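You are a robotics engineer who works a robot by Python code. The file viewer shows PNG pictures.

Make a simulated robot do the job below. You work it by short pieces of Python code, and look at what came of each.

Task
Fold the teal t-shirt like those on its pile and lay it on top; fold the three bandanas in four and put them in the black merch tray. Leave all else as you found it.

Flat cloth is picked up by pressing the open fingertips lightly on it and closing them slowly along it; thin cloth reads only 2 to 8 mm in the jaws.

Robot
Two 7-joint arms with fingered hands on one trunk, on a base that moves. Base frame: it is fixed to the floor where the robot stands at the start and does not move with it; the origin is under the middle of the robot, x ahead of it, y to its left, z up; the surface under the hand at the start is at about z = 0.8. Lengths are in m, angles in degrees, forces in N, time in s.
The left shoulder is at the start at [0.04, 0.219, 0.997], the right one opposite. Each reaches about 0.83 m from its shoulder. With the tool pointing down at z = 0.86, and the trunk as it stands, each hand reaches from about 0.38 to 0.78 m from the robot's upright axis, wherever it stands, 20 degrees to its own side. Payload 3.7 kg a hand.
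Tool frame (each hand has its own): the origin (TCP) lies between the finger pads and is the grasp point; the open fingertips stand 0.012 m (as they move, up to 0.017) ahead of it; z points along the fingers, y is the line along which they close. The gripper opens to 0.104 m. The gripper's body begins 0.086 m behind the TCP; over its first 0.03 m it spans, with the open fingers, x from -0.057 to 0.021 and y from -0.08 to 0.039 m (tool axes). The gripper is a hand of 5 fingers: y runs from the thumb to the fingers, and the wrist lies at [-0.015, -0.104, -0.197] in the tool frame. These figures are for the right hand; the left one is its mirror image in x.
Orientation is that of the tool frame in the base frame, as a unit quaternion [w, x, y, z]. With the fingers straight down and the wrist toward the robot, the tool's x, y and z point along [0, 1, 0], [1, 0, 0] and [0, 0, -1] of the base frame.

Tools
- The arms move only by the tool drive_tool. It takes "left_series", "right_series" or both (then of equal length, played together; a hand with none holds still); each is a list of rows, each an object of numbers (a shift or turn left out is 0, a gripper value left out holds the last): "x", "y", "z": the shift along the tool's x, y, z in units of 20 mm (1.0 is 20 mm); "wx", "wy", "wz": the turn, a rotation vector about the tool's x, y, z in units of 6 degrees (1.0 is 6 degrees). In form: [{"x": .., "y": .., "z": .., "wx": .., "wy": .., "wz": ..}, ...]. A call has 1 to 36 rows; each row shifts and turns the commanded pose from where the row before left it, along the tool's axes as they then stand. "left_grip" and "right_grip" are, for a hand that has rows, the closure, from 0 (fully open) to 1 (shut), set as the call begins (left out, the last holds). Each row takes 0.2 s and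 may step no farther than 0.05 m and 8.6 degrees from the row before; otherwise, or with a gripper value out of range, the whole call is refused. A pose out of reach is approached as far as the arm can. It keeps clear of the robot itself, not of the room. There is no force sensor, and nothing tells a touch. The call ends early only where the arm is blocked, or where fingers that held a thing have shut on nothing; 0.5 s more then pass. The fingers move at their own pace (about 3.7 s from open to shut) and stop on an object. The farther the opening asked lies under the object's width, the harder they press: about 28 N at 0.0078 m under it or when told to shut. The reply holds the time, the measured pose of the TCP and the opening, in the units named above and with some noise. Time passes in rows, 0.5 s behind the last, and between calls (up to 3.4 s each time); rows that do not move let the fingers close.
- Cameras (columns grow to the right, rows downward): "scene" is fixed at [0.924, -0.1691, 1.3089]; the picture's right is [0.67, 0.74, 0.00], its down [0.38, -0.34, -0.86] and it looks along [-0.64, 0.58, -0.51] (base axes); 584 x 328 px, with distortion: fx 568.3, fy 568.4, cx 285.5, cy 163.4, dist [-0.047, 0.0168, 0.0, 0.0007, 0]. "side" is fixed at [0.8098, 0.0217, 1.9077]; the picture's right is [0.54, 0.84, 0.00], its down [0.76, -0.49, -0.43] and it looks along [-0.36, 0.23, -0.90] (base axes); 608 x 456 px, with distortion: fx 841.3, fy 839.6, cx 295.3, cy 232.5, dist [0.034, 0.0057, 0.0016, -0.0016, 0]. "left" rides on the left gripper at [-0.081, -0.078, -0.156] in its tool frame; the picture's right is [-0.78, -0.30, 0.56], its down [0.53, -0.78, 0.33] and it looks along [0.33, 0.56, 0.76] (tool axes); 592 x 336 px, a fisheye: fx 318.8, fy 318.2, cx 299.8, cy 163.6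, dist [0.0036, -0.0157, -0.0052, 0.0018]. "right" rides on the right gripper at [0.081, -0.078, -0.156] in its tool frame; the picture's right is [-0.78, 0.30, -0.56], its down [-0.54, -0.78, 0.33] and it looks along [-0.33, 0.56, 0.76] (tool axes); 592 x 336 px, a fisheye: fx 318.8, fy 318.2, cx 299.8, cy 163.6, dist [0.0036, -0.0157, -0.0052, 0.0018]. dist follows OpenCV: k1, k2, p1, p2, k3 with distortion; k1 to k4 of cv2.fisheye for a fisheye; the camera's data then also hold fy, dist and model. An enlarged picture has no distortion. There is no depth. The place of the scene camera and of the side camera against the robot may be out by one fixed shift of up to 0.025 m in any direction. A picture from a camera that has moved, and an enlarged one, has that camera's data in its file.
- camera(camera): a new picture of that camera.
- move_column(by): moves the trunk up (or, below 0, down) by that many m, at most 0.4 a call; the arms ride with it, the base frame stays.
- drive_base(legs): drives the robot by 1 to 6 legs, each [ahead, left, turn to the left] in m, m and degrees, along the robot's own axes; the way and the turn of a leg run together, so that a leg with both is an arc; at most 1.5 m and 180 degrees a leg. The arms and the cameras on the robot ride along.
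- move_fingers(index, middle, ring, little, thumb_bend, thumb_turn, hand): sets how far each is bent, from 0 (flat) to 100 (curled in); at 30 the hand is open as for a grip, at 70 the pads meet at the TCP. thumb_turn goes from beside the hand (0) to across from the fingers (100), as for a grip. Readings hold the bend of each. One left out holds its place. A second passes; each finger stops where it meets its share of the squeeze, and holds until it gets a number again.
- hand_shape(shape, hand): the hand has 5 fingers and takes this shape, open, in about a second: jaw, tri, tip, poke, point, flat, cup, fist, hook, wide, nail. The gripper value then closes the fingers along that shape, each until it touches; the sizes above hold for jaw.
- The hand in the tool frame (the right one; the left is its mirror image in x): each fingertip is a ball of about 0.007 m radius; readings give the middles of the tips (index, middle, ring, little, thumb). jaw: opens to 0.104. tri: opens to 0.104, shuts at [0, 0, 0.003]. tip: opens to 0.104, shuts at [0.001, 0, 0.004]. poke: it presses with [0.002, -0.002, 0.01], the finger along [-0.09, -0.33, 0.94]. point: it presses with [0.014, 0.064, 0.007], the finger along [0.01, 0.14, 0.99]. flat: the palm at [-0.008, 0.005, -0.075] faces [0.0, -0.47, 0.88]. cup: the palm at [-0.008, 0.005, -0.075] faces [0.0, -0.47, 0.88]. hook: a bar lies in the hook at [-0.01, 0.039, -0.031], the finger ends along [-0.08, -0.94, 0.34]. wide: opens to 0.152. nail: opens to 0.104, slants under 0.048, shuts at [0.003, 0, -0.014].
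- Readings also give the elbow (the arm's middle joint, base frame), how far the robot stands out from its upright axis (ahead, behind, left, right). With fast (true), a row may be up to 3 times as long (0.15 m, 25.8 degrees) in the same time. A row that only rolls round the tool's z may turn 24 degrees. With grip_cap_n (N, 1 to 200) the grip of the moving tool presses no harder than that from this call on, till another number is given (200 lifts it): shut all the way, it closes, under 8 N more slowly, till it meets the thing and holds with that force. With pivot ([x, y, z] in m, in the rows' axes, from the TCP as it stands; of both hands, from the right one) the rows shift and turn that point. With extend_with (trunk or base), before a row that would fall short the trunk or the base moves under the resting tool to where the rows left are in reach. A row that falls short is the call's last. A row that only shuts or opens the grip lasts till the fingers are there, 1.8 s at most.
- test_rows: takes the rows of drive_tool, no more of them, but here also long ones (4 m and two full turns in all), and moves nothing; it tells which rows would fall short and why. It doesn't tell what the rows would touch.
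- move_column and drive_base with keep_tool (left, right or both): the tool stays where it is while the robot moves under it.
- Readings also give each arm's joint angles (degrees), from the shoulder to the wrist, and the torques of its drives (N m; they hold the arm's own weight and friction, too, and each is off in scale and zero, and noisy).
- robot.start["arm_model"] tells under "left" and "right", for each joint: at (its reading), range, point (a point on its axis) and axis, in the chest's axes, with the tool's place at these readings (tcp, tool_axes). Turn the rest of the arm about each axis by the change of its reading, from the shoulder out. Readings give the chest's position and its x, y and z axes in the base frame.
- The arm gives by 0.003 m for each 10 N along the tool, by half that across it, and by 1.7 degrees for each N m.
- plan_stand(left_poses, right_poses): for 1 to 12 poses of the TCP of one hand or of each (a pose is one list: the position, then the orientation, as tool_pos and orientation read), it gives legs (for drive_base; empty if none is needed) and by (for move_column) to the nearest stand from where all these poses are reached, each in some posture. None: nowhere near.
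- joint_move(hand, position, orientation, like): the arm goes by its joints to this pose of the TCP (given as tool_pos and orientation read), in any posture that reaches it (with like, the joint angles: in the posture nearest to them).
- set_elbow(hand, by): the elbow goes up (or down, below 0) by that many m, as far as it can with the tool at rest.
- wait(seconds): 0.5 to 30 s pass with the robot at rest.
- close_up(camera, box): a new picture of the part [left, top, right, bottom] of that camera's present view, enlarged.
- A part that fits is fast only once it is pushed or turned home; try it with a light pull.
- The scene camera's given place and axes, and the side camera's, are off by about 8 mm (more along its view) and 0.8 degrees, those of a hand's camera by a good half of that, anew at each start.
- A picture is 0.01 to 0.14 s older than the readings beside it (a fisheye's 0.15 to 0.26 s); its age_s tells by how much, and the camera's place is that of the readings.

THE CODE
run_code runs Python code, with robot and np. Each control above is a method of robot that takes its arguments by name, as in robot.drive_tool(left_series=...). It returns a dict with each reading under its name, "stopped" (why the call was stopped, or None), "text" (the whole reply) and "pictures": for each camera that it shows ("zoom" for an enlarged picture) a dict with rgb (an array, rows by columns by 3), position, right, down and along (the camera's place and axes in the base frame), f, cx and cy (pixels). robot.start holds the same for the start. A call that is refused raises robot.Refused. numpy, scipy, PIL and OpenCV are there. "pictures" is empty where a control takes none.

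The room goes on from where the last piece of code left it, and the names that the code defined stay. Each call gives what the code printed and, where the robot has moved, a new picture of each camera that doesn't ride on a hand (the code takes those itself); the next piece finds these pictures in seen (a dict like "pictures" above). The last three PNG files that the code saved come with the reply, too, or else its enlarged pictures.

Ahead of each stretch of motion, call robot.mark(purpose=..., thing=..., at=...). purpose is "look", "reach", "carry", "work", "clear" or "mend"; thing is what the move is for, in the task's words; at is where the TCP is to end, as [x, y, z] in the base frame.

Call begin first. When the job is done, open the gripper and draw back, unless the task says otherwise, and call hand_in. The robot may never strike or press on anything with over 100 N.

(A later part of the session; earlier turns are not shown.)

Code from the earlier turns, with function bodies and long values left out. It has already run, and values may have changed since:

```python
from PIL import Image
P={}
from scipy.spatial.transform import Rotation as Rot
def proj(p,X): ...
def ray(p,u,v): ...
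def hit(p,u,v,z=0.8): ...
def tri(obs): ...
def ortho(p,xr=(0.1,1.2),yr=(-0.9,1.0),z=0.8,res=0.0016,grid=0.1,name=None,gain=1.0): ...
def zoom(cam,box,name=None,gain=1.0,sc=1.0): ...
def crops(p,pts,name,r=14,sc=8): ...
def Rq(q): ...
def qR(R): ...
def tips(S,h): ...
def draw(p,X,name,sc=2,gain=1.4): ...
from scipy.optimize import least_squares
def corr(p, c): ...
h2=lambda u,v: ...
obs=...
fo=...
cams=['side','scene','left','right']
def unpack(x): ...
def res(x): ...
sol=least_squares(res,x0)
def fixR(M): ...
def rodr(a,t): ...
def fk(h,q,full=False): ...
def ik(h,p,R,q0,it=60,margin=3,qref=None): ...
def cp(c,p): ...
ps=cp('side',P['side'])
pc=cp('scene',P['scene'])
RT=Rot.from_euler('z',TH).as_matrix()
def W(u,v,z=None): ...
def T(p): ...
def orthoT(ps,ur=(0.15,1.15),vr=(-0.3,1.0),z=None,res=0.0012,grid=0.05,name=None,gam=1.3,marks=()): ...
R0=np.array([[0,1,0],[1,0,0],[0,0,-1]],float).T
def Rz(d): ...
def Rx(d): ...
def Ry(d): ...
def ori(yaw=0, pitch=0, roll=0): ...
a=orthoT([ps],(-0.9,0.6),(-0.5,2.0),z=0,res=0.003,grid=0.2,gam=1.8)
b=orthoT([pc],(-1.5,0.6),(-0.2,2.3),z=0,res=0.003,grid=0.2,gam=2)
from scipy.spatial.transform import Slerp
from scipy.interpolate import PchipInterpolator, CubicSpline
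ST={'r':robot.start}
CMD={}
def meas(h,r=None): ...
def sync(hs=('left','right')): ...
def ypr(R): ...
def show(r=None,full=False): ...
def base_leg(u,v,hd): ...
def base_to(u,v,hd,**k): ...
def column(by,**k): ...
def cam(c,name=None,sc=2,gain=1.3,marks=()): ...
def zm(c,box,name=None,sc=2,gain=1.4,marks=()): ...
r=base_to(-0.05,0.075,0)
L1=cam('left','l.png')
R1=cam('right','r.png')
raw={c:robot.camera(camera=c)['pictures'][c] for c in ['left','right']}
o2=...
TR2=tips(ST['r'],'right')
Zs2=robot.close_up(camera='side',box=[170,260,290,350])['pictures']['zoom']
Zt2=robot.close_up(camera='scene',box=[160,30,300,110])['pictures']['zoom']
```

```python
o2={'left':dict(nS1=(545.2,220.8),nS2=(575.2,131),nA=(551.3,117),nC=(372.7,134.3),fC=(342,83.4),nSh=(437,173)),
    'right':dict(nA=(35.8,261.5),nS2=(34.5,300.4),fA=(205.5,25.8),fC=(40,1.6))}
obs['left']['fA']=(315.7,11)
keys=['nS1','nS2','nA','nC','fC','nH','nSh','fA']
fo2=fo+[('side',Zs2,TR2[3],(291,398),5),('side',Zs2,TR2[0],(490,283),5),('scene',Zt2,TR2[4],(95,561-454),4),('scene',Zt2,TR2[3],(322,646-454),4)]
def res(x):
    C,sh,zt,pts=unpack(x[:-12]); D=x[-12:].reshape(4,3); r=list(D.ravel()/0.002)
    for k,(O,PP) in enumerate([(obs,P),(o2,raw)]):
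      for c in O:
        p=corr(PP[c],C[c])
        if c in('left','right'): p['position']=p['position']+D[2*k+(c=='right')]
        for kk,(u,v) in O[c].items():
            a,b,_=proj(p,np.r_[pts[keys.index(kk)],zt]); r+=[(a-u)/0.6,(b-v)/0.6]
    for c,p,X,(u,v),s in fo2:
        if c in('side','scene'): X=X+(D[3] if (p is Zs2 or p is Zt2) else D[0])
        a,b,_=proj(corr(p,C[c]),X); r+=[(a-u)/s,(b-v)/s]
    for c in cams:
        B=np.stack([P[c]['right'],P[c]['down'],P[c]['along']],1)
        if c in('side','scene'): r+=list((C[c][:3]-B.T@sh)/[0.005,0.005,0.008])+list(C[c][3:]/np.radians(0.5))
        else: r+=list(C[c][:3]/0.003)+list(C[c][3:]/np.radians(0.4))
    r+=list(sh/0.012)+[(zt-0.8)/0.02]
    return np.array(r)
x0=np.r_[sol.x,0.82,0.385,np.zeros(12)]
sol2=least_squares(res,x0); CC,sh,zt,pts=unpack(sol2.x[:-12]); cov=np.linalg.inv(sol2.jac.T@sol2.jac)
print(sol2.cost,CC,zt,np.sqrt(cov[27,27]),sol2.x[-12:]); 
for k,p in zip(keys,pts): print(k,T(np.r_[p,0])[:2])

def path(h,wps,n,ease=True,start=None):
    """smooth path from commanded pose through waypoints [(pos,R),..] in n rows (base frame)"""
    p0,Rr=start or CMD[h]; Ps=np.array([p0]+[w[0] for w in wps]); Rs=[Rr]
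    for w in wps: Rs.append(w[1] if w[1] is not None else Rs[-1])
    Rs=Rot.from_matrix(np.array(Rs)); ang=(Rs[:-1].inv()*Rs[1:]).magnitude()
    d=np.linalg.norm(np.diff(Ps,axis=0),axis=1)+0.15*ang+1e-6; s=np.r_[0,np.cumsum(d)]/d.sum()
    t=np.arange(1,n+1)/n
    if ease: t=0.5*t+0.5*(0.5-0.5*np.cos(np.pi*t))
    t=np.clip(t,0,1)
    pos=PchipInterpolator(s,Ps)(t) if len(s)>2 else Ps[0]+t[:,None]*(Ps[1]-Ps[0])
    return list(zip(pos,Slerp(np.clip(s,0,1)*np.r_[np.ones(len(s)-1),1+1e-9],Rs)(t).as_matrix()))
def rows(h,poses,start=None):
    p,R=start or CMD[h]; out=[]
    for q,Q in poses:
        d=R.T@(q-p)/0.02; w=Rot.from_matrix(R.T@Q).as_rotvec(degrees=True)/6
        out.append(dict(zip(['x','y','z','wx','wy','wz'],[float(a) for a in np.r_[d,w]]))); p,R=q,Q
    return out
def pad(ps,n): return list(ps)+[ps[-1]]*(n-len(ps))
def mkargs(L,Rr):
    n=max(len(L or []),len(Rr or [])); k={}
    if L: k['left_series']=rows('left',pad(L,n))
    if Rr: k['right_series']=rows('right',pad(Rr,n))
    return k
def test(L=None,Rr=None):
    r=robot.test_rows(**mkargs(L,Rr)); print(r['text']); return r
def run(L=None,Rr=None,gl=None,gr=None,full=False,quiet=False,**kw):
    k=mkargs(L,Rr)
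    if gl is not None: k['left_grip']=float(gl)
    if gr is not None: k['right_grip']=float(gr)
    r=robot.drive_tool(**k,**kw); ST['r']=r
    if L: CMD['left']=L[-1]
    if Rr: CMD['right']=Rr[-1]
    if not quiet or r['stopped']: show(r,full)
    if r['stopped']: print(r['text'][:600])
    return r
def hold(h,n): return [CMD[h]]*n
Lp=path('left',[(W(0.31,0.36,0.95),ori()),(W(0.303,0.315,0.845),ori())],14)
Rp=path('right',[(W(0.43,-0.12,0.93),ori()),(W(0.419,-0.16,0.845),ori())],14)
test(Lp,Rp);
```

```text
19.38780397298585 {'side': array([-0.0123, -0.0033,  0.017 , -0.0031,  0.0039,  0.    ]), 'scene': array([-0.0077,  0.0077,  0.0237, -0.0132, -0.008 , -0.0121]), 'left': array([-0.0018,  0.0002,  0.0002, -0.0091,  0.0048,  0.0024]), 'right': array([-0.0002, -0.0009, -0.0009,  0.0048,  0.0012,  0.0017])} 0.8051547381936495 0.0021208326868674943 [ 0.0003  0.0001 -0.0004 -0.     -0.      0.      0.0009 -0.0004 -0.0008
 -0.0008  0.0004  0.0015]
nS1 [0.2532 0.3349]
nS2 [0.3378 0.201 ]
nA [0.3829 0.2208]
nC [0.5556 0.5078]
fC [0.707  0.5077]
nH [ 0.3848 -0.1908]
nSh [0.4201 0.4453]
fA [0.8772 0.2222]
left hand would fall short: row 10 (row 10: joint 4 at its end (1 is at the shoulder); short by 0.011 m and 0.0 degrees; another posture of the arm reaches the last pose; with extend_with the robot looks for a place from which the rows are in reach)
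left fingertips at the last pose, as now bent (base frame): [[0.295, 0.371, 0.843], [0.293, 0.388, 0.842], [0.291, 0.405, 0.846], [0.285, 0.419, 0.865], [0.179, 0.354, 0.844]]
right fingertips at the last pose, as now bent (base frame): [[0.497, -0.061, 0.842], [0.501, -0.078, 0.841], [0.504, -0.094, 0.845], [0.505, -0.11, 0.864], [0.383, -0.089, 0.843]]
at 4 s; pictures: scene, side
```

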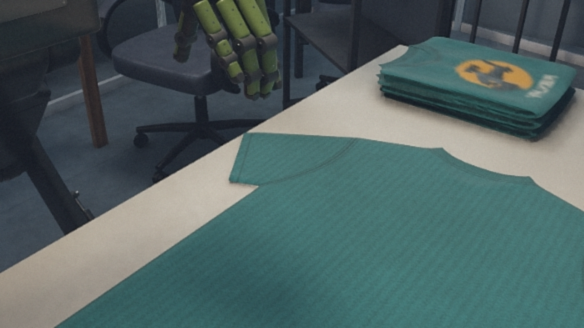

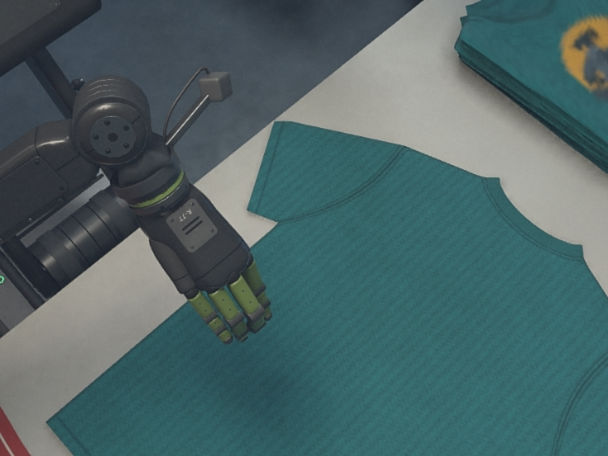

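```python
ZT=0.805
def tst(L=None,Rr=None):
    r=robot.test_rows(**mkargs(L,Rr)); t=[l for l in r['text'].split('\n') if 'fingertips' not in l]; print(t if t else 'ok'); return r
for yaw in [0,-8]:
    Lp=path('left',[(W(0.335,0.42,0.95),ori(yaw)),(W(0.315,0.335,0.855),ori(yaw)),(W(0.303,0.315,0.835),ori(yaw))],16)
    Rp=path('right',[(W(0.43,-0.12,0.92),ori()),(W(0.419,-0.16,0.835),ori())],16)
    tst(Lp,Rp)
    tst(Lp+path('left',[(W(0.303,0.315,0.818),ori(yaw)),(W(0.33,0.315,0.87),ori(yaw)),(W(0.49,0.315,0.98),ori()),(W(0.66,0.315,0.83),ori())],18,start=Lp[-1]))
```

```text
['every row is in reach']
['every row is in reach']
['every row is in reach']
['every row is in reach']
at 4 s; pictures: scene, side
```

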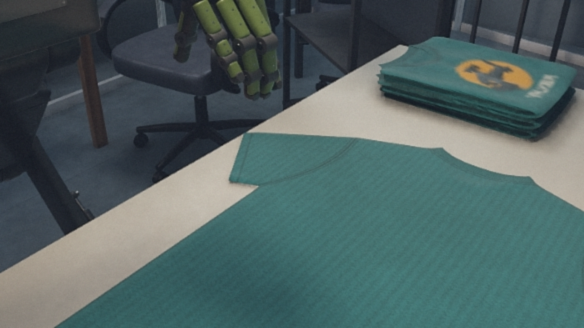

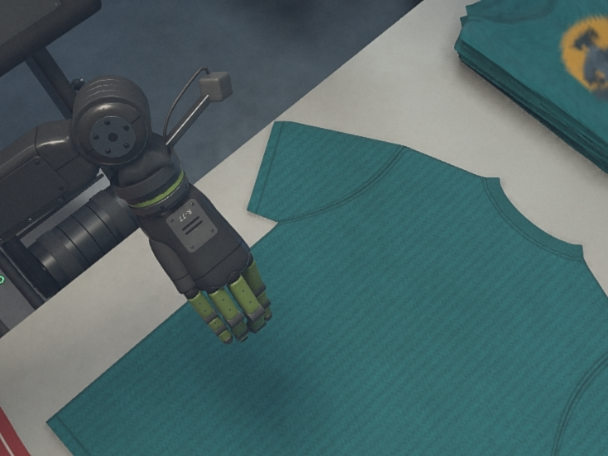

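```python
robot.mark(purpose='reach',thing='teal t-shirt',at=list(W(0.303,0.315,0.82)))
Lp=path('left',[(W(0.335,0.42,0.95),ori()),(W(0.315,0.335,0.86),ori()),(W(0.303,0.315,0.835),ori())],15)
Rp=path('right',[(W(0.43,-0.12,0.92),ori()),(W(0.421,-0.163,0.835),ori())],15)
r=run(Lp,Rp,gl=0.58,gr=0.58,full=True); print(r['left_fingertips'],r['right_fingertips'])
def boxat(c,X,w=60):
    u,v,_=proj(cp(c,P[c]) if c in('side','scene') else cam(c),np.array(X)); H,Wd=P[c]['rgb'].shape[:2]; hh=w*H/Wd
    u=np.clip(u,w,Wd-w); v=np.clip(v,hh,H-hh); return [u-w,v-hh,u+w,v+hh]
def look(c,X,w=60,name=None,sc=1,marks=(),gain=1.5):
    p=zm(c,boxat(c,X,w)); return p,draw(p,marks,name,sc,gain)
def tile(ims,name,nc=2):
    H=max(i.shape[0] for i in ims);Wd=max(i.shape[1] for i in ims); ims=[np.pad(i,((0,H-i.shape[0]),(0,Wd-i.shape[1]),(0,0))) for i in ims]
    while len(ims)%nc: ims.append(np.zeros_like(ims[0]))
    Image.fromarray(np.vstack([np.hstack(ims[i:i+nc]) for i in range(0,len(ims),nc)])).save(name)
tl=tips(r,'left');tr=tips(r,'right')
tile([look('scene',CMD['left'][0],55,marks=tl)[1],look('side',CMD['left'][0],55,marks=tl)[1],draw(cam('left'),[],None,1),draw(cam('right'),[],None,1)],'t.png')
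```

```text
t 8.2 stop None base uv [-0.0483  0.0719] hd -0.3 chest z 1.1443
  left [0.303  0.3136 0.8359] [ 0.1  0.2 -0.1] w 0.0421 tipz [0.825  0.8252 0.8294 0.8419 0.8255] err [ 0.  -1.4  0.9]
    q [5.1, 59.5, -25.3, 142.1, 25.9, -81.6, 55.6] tau [5.09, 7.17, 4.33, 2.84, -0.75, 0.41, -0.06] bend [53.0, 53.0, 53.0, 53.0, 54.0, 100.0] elb [0.0255 0.5604 0.979 ]
  right [ 0.4207 -0.1634  0.8358] [-0.3  0.1  0.1] w 0.0444 tipz [0.8248 0.8246 0.8295 0.8406 0.8259] err [-0.3 -0.4  0.8]
    q [62.7, 60.4, -79.8, 118.7, -142.0, 66.6, -113.2] tau [12.87, 3.08, 5.81, 0.32, -0.58, -0.26, 0.03] bend [53.0, 53.0, 53.0, 53.0, 52.0, 100.0] elb [ 0.1435 -0.4141  1.0691]
[[-0.0059, 0.0274, 0.004], [0.0109, 0.0294, 0.0038], [0.0271, 0.0301, -0.0004], [0.042, 0.0315, -0.0129], [-0.0007, -0.0291, 0.0033]] [[0.0065, 0.029, 0.0041], [-0.0111, 0.0285, 0.0042], [-0.0263, 0.029, -0.0007], [-0.0421, 0.0318, -0.0118], [0.0005, -0.0297, 0.0029]]
at 8 s; pictures: scene, side, t.png
```

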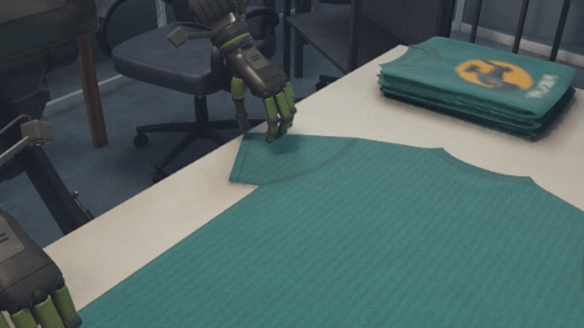

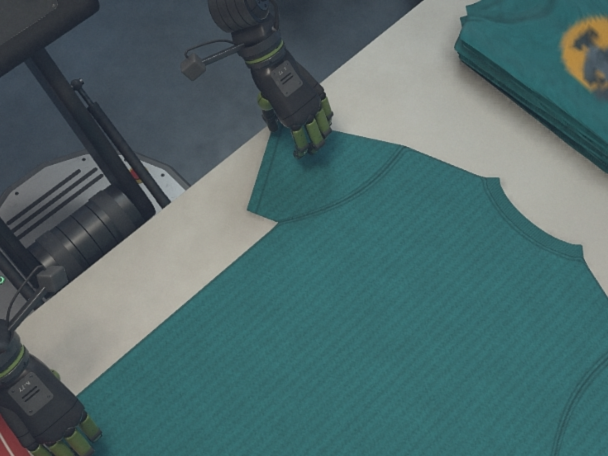

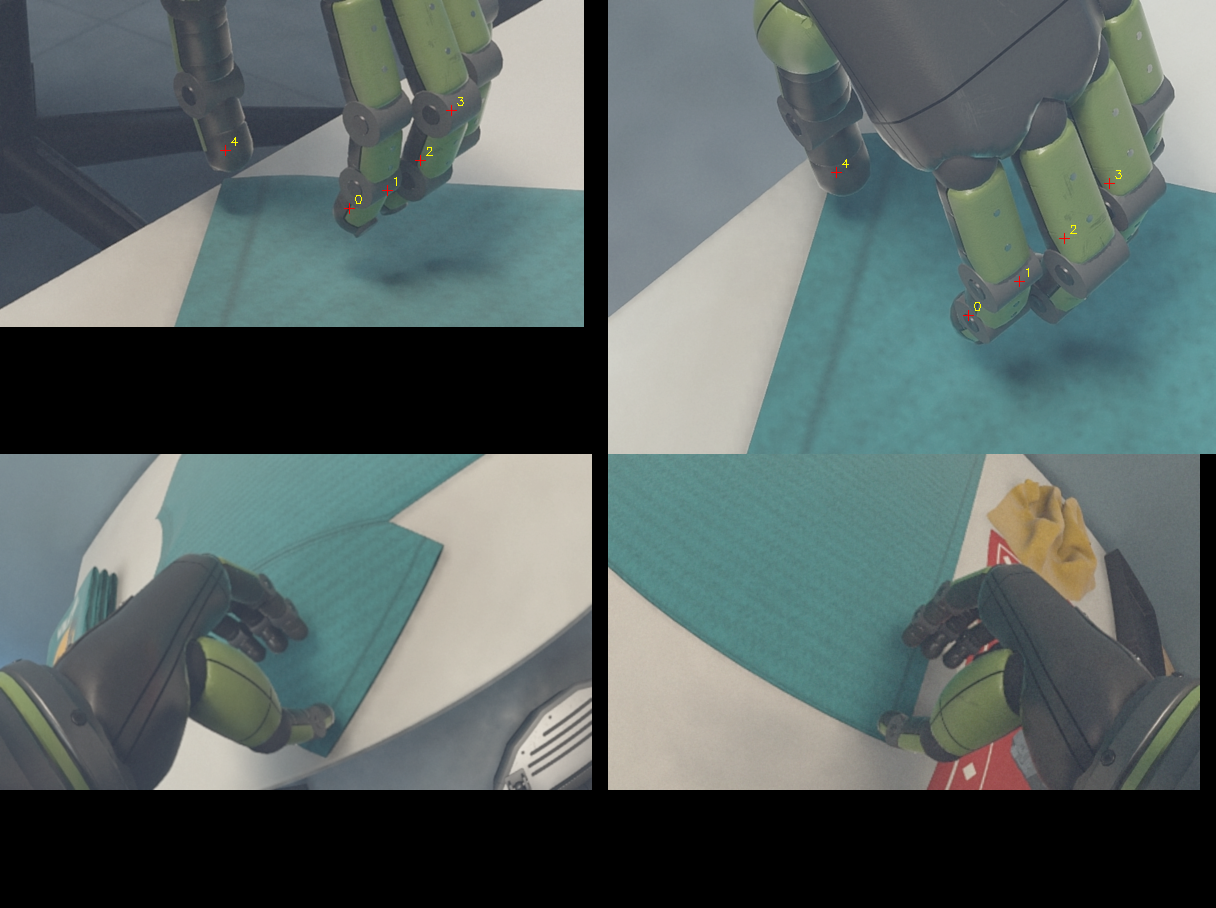

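```python
def wrench(h,r,r0):
    q=r[h+'_joint angles']; _,_,J,_=fk(h,q,True); dt=np.array(r[h+'_joint torques'])-np.array(r0[h+'_joint torques'])
    w=np.array([0.3,0.3,0.3,0.3,0.08,0.08,0.05]); A=J[:3].T/w[:,None]
    F=np.linalg.lstsq(A,-dt/w,rcond=None)[0]; return np.round(F,1)
def at(h,u=None,v=None,z=None,R=None,du=0,dv=0,dz=0):
    t=T(CMD[h][0]); return (W((t[0] if u is None else u)+du,(t[1] if v is None else v)+dv,(t[2] if z is None else z)+dz),CMD[h][1] if R is None else R)
r0=ST['r']
r=run(path('left',[at('left',z=0.820)],3),path('right',[at('right',z=0.820)],3),full=True); print(wrench('left',r,r0),wrench('right',r,r0))
r1=r
r=run(path('left',[at('left',z=0.816)],1),path('right',[at('right',z=0.816)],1),full=True); print(wrench('left',r,r1),wrench('right',r,r1))
tl=tips(r,'left');tr=tips(r,'right')
tile([look('scene',CMD['left'][0],50,marks=tl)[1],look('side',CMD['left'][0],50,marks=tl)[1],look('left',CMD['left'][0],90)[1],look('right',CMD['right'][0],90)[1]],'t.png')
```

```text
t 9.2 stop None base uv [-0.0483  0.0719] hd -0.3 chest z 1.1442
  left [0.3033 0.3138 0.8209] [ 0.1  0.1 -0.1] w 0.0421 tipz [0.8099 0.8101 0.8143 0.8268 0.8106] err [ 0.3 -1.2  0.9]
    q [3.1, 59.0, -26.2, 140.5, 23.3, -79.1, 55.6] tau [4.95, 7.23, 4.36, 3.0, -0.81, 0.46, -0.04] bend [53.0, 53.0, 53.0, 53.0, 54.0, 100.0] elb [0.0198 0.5585 0.9748]
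  right [ 0.4204 -0.1633  0.8203] [-0.3  0.   0.2] w 0.0444 tipz [0.8092 0.8091 0.8139 0.825  0.8104] err [-0.6 -0.3  0.3]
    q [61.0, 59.9, -80.5, 117.5, -144.2, 65.1, -112.4] tau [13.32, 2.62, 5.58, 1.03, -0.57, -0.36, -0.04] bend [53.0, 53.0, 53.0, 53.0, 52.0, 100.0] elb [ 0.1429 -0.4118  1.062 ]
[-0.1  0.1 -0.2] [ 0.7 -0.5 -1.1]
t 10.0 stop None base uv [-0.0483  0.0719] hd -0.3 chest z 1.1443
  left [0.3027 0.3136 0.8176] [ 0.1  0.2 -0.1] w 0.0421 tipz [0.8069 0.8069 0.8111 0.8236 0.8072] err [-0.3 -1.4  1.6]
    q [2.5, 58.9, -26.4, 140.3, 22.5, -78.5, 55.7] tau [4.16, 7.17, 3.69, 2.81, -0.57, 0.2, -0.09] bend [53.0, 53.0, 53.0, 53.0, 54.0, 100.0] elb [0.018 0.559 0.975]
  right [ 0.42   -0.1629  0.8162] [-0.3  0.   0.2] w 0.0444 tipz [0.8051 0.805  0.8098 0.8209 0.8063] err [-1.   0.1  0.2]
    q [60.5, 59.7, -80.7, 117.2, -144.8, 64.7, -112.2] tau [13.74, 3.52, 5.54, 0.89, -0.53, -0.33, 0.01] bend [53.0, 53.0, 53.0, 53.0, 52.0, 100.0] elb [ 0.143  -0.412   1.0601]
[ 1.1 -0.2  1.3] [ 0.7  0.6 -1. ]
at 10 s; pictures: scene, side, t.png
```

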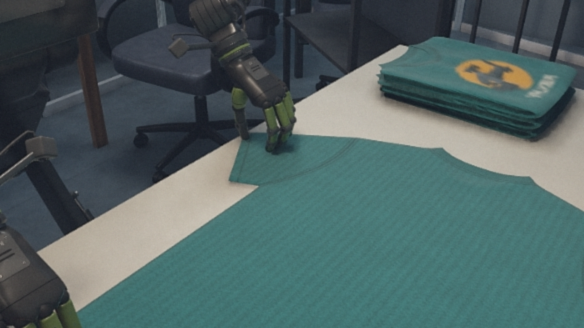

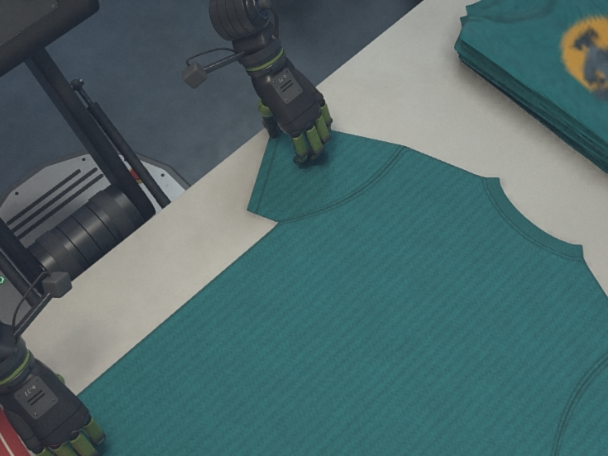

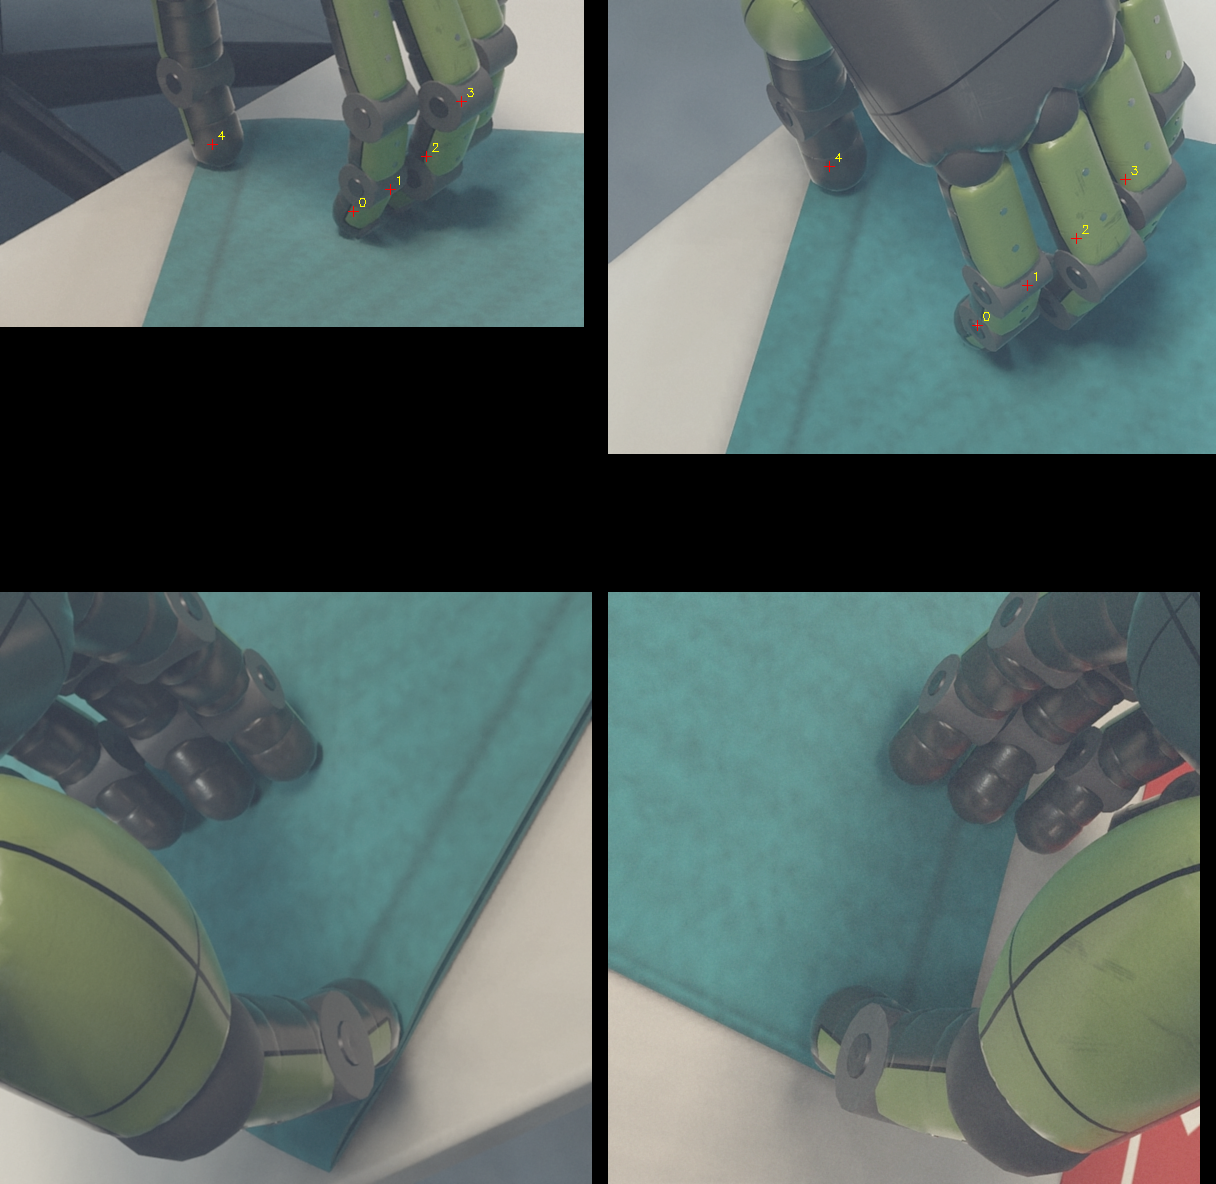

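```python
r=run(path('left',[at('left',z=0.813)],1),path('right',[at('right',z=0.812)],1),full=True); print(wrench('left',r,r1),wrench('right',r,r1))
print(r['left_fingertips'],r['right_fingertips'])
tile([look('scene',CMD['left'][0],50)[1],look('side',CMD['left'][0],50)[1],look('left',CMD['left'][0],90)[1],look('right',CMD['right'][0],90)[1]],'t.png')
```

```text
t 10.7 stop None base uv [-0.0483  0.0719] hd -0.3 chest z 1.1443
  left [0.3034 0.3137 0.8165] [ 0.1  0.4 -0.1] w 0.0453 tipz [0.8064 0.8068 0.8101 0.8225 0.8062] err [ 0.4 -1.3  3.5]
    q [2.5, 58.7, -26.6, 140.0, 22.2, -78.4, 55.6] tau [4.17, 6.29, 2.98, 2.14, -0.4, -0.05, -0.11] bend [54.0, 54.0, 53.0, 53.0, 51.0, 100.0] elb [0.0177 0.558  0.9741]
  right [ 0.4206 -0.1633  0.8125] [-0.3  0.1  0.1] w 0.0444 tipz [0.8015 0.8013 0.8062 0.8173 0.8026] err [-0.4 -0.3  0.5]
    q [60.1, 59.5, -80.8, 116.8, -145.4, 64.3, -112.0] tau [13.04, 2.83, 6.22, 0.86, -0.43, -0.26, 0.0] bend [53.0, 53.0, 53.0, 53.0, 52.0, 100.0] elb [ 0.1433 -0.411   1.059 ]
[ 1.  -0.2  3.6] [ 0.9  0.3 -0.7]
[[-0.0057, 0.0295, 0.0033], [0.011, 0.028, 0.0029], [0.0271, 0.0301, -0.0004], [0.042, 0.0315, -0.0129], [0.0004, -0.0294, 0.0031]] [[0.0065, 0.029, 0.0041], [-0.0111, 0.0285, 0.0042], [-0.0263, 0.029, -0.0007], [-0.0421, 0.0318, -0.0118], [0.0005, -0.0297, 0.0029]]
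at 11 s; pictures: scene, side, t.png
```

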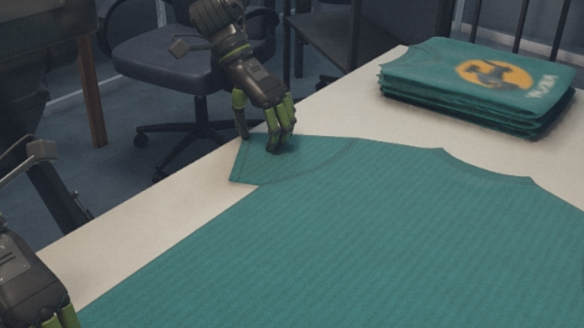

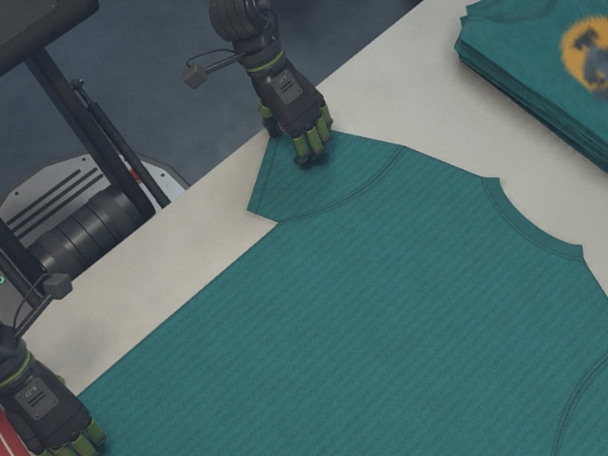

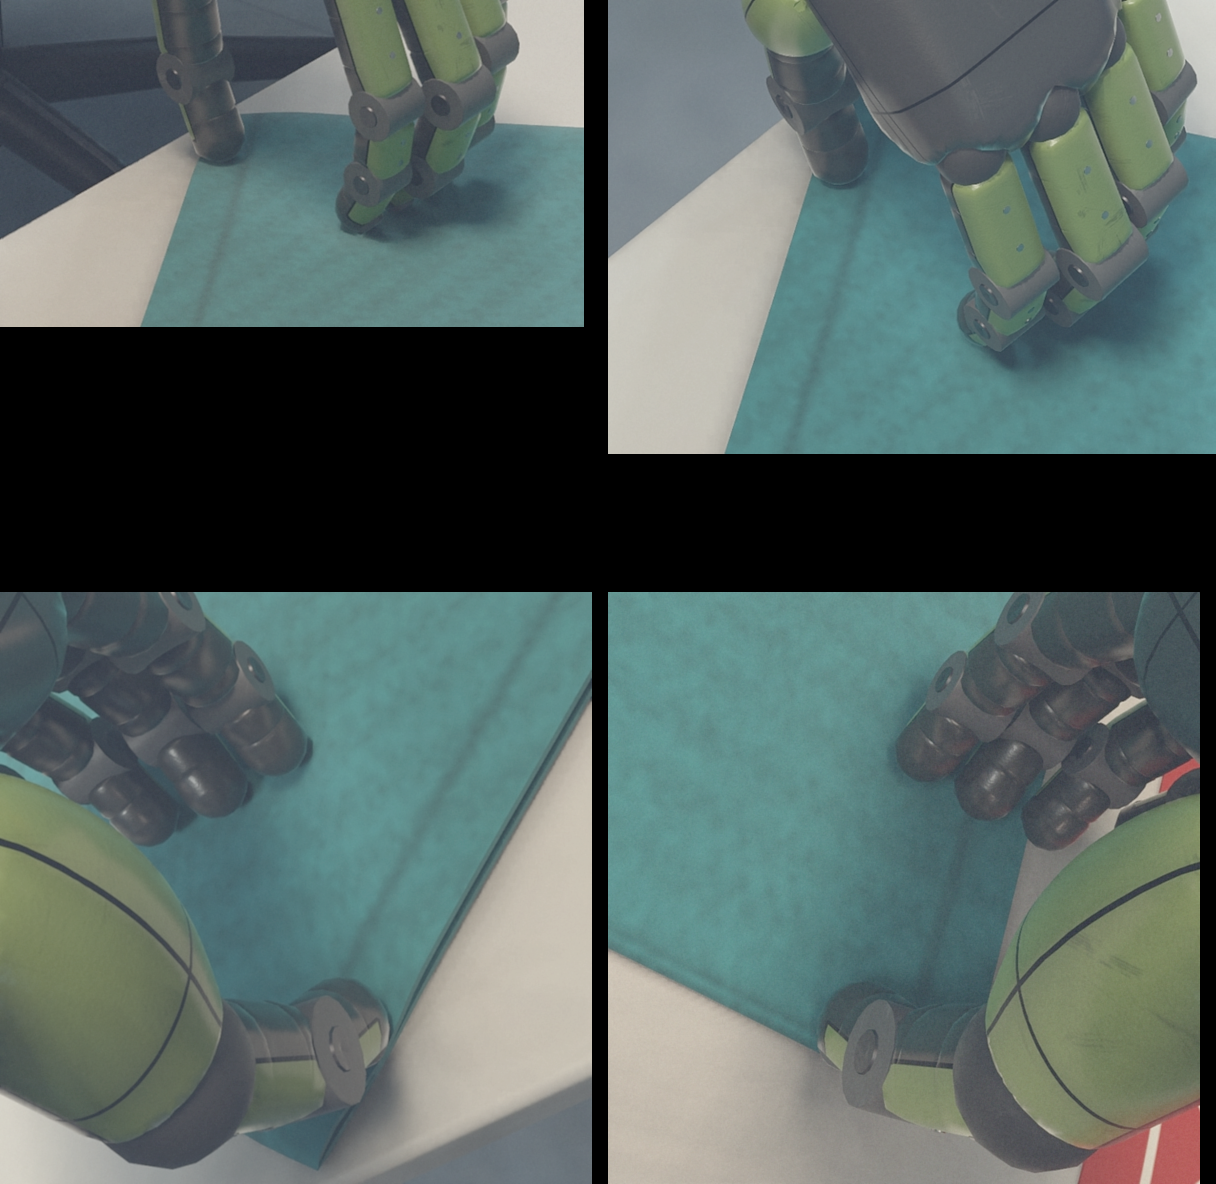

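```python
def defl(h,r,r0): return np.round(1000*np.linalg.norm(np.array(r[h+'_fingertips'])-np.array(r0[h+'_fingertips']),axis=1),1)
for z in [0.8085,0.8055,0.803]:
    r=run(None,path('right',[at('right',z=z)],1),full=False); d=defl('right',r,r1); print(wrench('right',r,r1),d)
    if d.max()>0.4: break
```

```text
t 11.5 stop None base uv [-0.0483  0.0719] hd -0.3 chest z 1.1444
  left [0.3031 0.3135 0.8171] [ 0.1  0.4 -0.1] w 0.0412 tipz [0.807  0.8061 0.8107 0.8231 0.8068] err [ 0.1 -1.5  4.1]
  right [ 0.4206 -0.1635  0.8116] [-0.3  0.3  0.1] w 0.0444 tipz [0.8007 0.8005 0.8054 0.8165 0.8015] err [-0.4 -0.5  3.1]
[1.2 0.6 2.4] [0. 0. 0. 0. 0.]
t 12.2 stop None base uv [-0.0483  0.0719] hd -0.3 chest z 1.1443
  left [0.3028 0.3137 0.8168] [ 0.1  0.5 -0. ] w 0.0444 tipz [0.8068 0.8058 0.8104 0.8229 0.8066] err [-0.2 -1.3  3.8]
  right [ 0.4217 -0.1632  0.8121] [-0.3  0.3  0.1] w 0.0412 tipz [0.8017 0.8016 0.8059 0.817  0.802 ] err [ 0.7 -0.2  6.6]
[ 0.1 -0.1  8.5] [0.9 0.8 0.  0.  0. ]
at 12 s; pictures: scene, side
```

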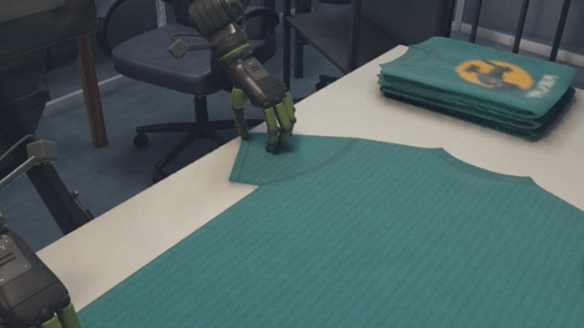

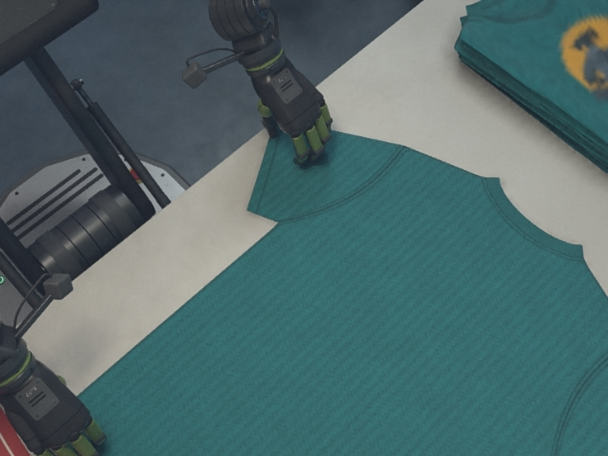

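```python
robot.mark(purpose='work',thing='teal t-shirt',at=list(CMD['left'][0]))
r=run(hold('left',9),pad(path('right',[at('right',z=0.808)],1),9),gl=1,gr=1,full=True); print(wrench('left',r,r1),wrench('right',r,r1))
print(r['left_fingertips'],r['right_fingertips'])
tile([look('scene',CMD['left'][0],50)[1],look('side',CMD['left'][0],50)[1],look('left',CMD['left'][0],90)[1],look('right',CMD['right'][0],90)[1]],'t.png')
```

```text
t 14.5 stop None base uv [-0.0483  0.0719] hd -0.3 chest z 1.1443
  left [0.3031 0.3138 0.817 ] [ 0.1  0.4 -0.1] w 0.0 tipz [0.8044 0.8063 0.8094 0.8218 0.8068] err [ 0.1 -1.2  4. ]
    q [2.6, 58.8, -26.5, 140.0, 22.3, -78.4, 55.6] tau [2.85, 6.79, 2.55, 1.76, -0.13, 0.19, -0.08] bend [68.0, 71.0, 72.0, 72.0, 70.0, 100.0] elb [0.0177 0.558  0.9741]
  right [ 0.4206 -0.1628  0.8125] [-0.2  0.3  0.1] w 0.0 tipz [0.7998 0.802  0.8047 0.8176 0.8015] err [-0.4  0.2  4.5]
    q [59.9, 59.5, -80.8, 116.7, -145.7, 64.1, -111.9] tau [10.09, 3.16, 4.23, 0.14, -0.24, -0.04, -0.08] bend [68.0, 71.0, 72.0, 72.0, 70.0, 100.0] elb [ 0.1431 -0.4109  1.058 ]
[0.2 1.  6.5] [-0.7  0.4  6.2]
[[-0.0072, 0.0052, 0.0057], [0.0111, 0.0027, 0.0037], [0.0272, 0.0, 0.0005], [0.0437, 0.0026, -0.0119], [0.0005, -0.0083, 0.0031]] [[0.0069, 0.0055, 0.0057], [-0.0119, 0.0046, 0.0035], [-0.0268, 0.0003, 0.0007], [-0.0419, 0.002, -0.0122], [0.0001, -0.0094, 0.0039]]
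at 15 s; pictures: scene, side, t.png
```

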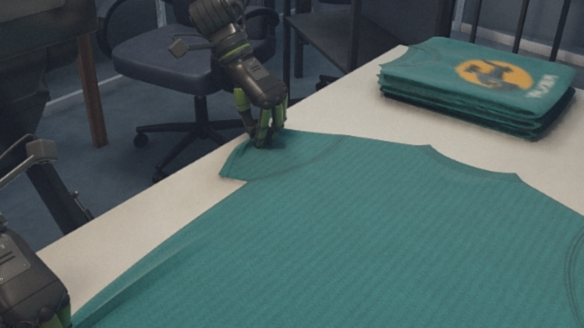

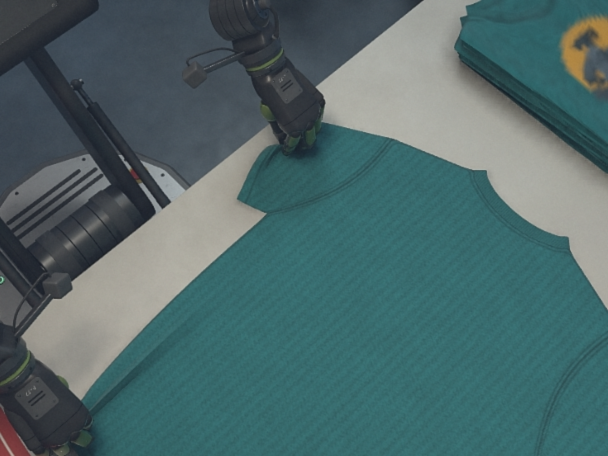

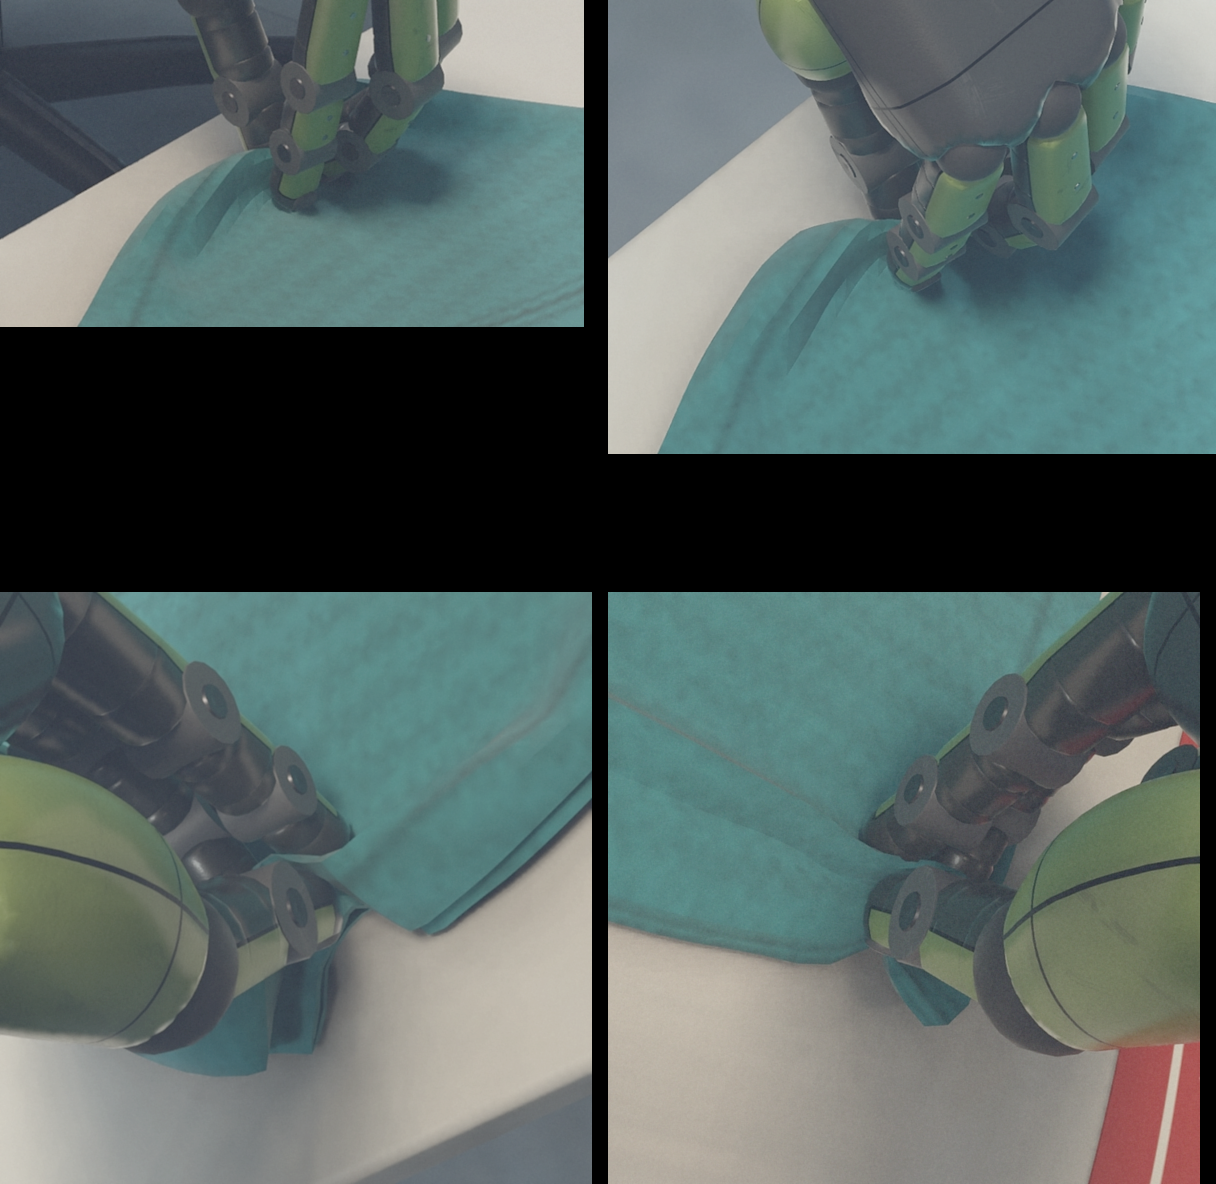

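```python
r=run(path('left',[at('left',z=0.838)],3),path('right',[at('right',z=0.833)],3),full=True)
tile([look('scene',CMD['left'][0],50)[1],look('side',CMD['left'][0],50)[1],look('left',CMD['left'][0],90)[1],look('right',CMD['right'][0],90)[1]],'t.png')
```

```text
t 16.7 stop None base uv [-0.0483  0.0719] hd -0.3 chest z 1.1441
  left [0.303  0.3135 0.8391] [ 0.   0.1 -0.1] w 0.0 tipz [0.8264 0.8292 0.8316 0.8439 0.8288] err [-0.  -1.5  1.1]
    q [5.4, 59.6, -24.8, 142.5, 26.6, -82.2, 55.5] tau [5.77, 7.16, 4.3, 2.67, -0.67, 0.38, -0.09] bend [67.0, 71.0, 72.0, 72.0, 72.0, 100.0] elb [0.0264 0.5603 0.9789]
  right [ 0.4206 -0.1638  0.8333] [-0.3  0.   0.2] w 0.0 tipz [0.8213 0.8219 0.8255 0.8384 0.8235] err [-0.4 -0.8  0.3]
    q [62.2, 60.4, -79.5, 118.6, -142.3, 66.4, -113.3] tau [14.15, 2.89, 5.85, 0.53, -0.4, -0.39, -0.02] bend [67.0, 70.0, 72.0, 72.0, 70.0, 100.0] elb [ 0.1425 -0.4139  1.067 ]
at 17 s; pictures: scene, side, t.png
```

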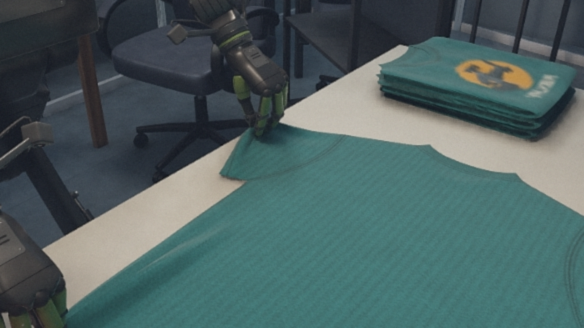

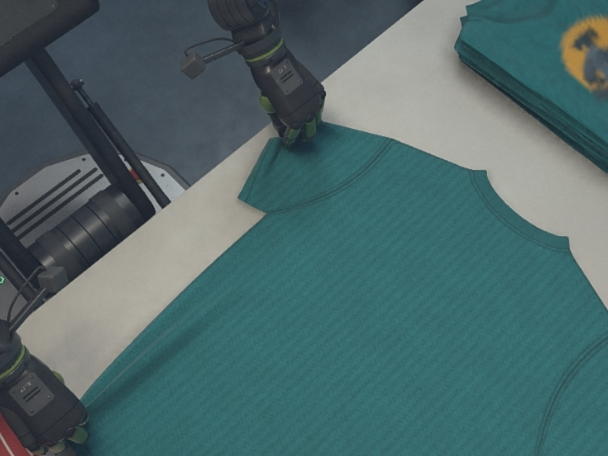

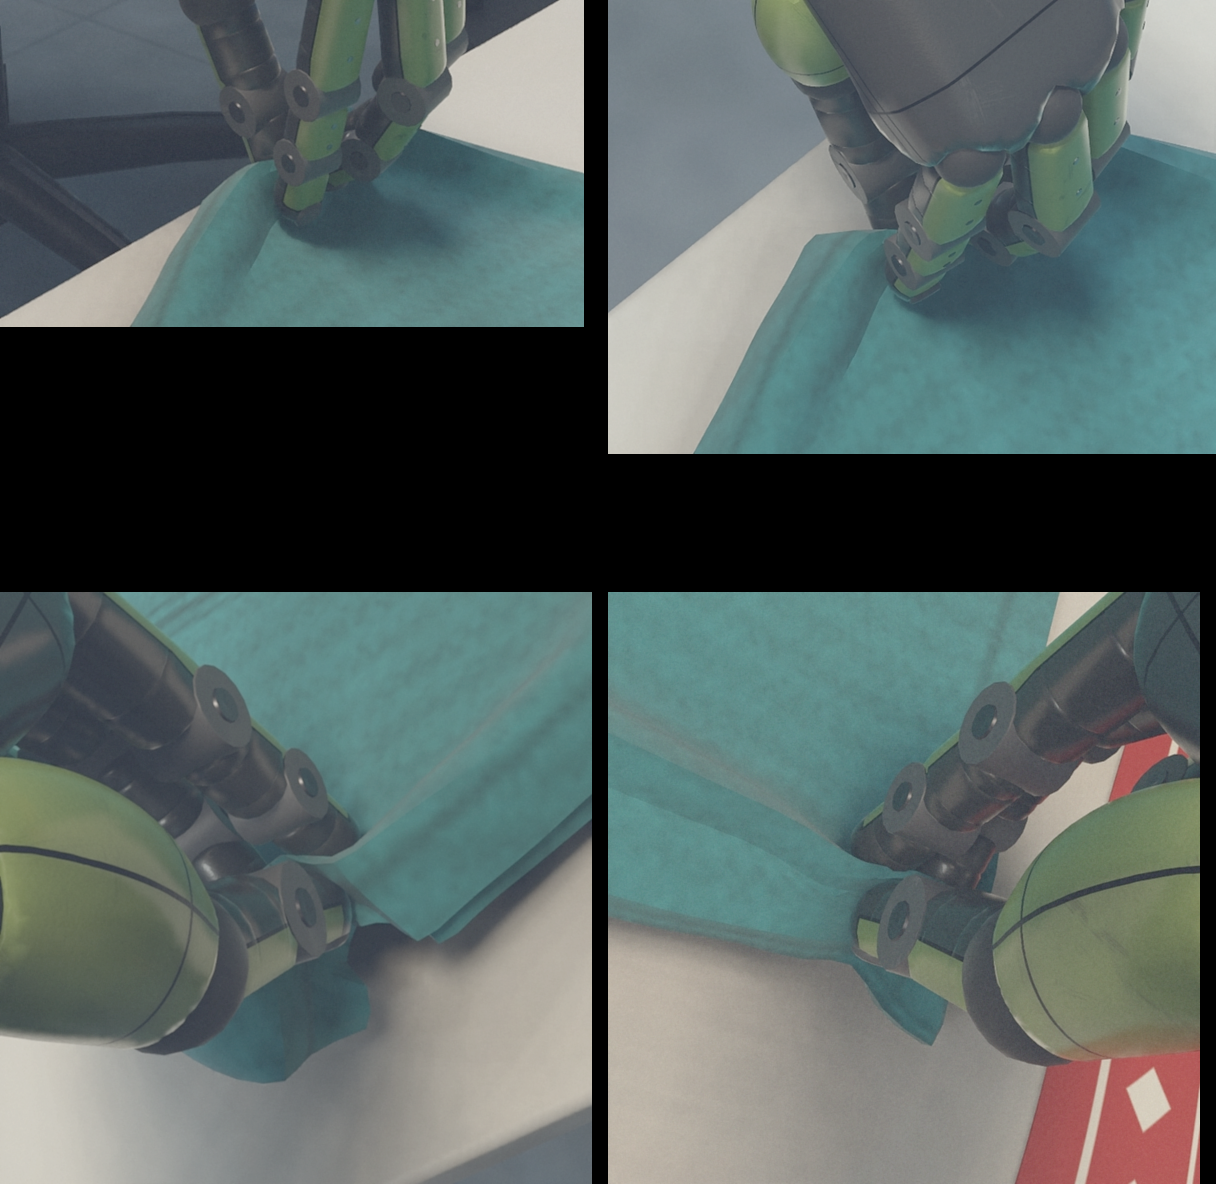

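```python
robot.mark(purpose='work',thing='teal t-shirt',at=list(W(0.133,0.315,0.838)))
r=robot.drive_base(legs=[[-0.08,0,0]]); ST['r']=r; sync(); show()
orthoT([cam('side'),cam('scene')],ur=(0.1,1.05),vr=(-0.3,0.7),name='o1.png');
```

```text
t 18.6 stop None base uv [-0.1299  0.0684] hd -0.1 chest z 1.1442
  left [0.2219 0.315  0.8393] [0.1 0.  0.2] w 0.0 tipz [0.8266 0.8294 0.8319 0.8442 0.829 ] err [0. 0. 0.]
  right [ 0.3399 -0.1626  0.8339] [-0.2  0.   0.2] w 0.0 tipz [0.8219 0.8225 0.8261 0.839  0.8241] err [0. 0. 0.]
at 19 s; pictures: scene, side, o1.png
```

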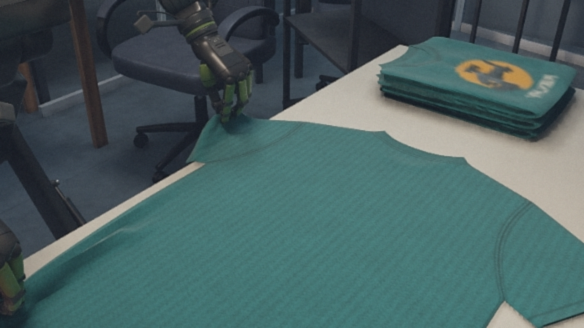

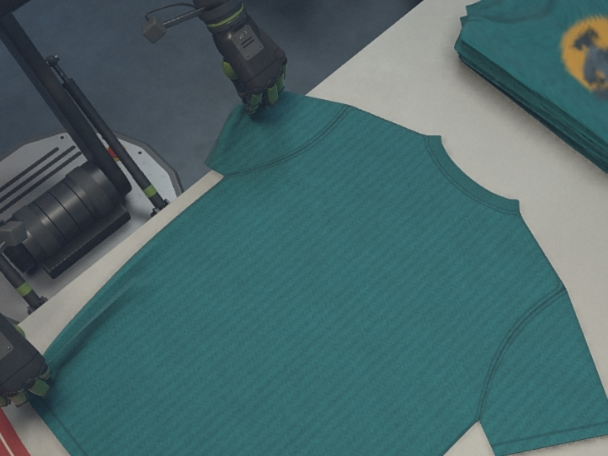

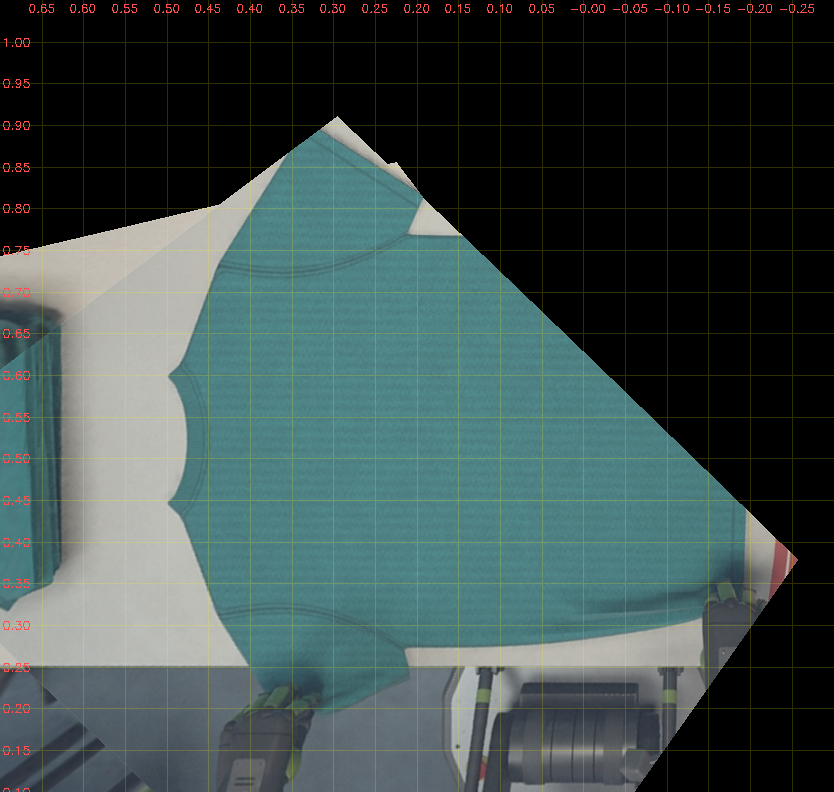

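```python
r=robot.drive_base(legs=[[-0.085,0,0]]); ST['r']=r; sync(); show()
orthoT([cam('side'),cam('scene')],ur=(0.1,0.9),vr=(-0.3,0.7),res=0.001,name='o1.png');
tile([draw(cam('left'),[],None,1),draw(cam('right'),[],None,1)],'t.png')
```

```text
t 20.5 stop None base uv [-0.219   0.0715] hd -0.4 chest z 1.1442
  left [0.1363 0.3146 0.8392] [0.  0.  0.2] w 0.0 tipz [0.8265 0.828  0.8318 0.8441 0.8289] err [0. 0. 0.]
  right [ 0.2531 -0.1631  0.8337] [-0.3  0.   0.2] w 0.0 tipz [0.8217 0.8223 0.8259 0.8388 0.8239] err [0. 0. 0.]
at 21 s; pictures: scene, side, o1.png, t.png
```

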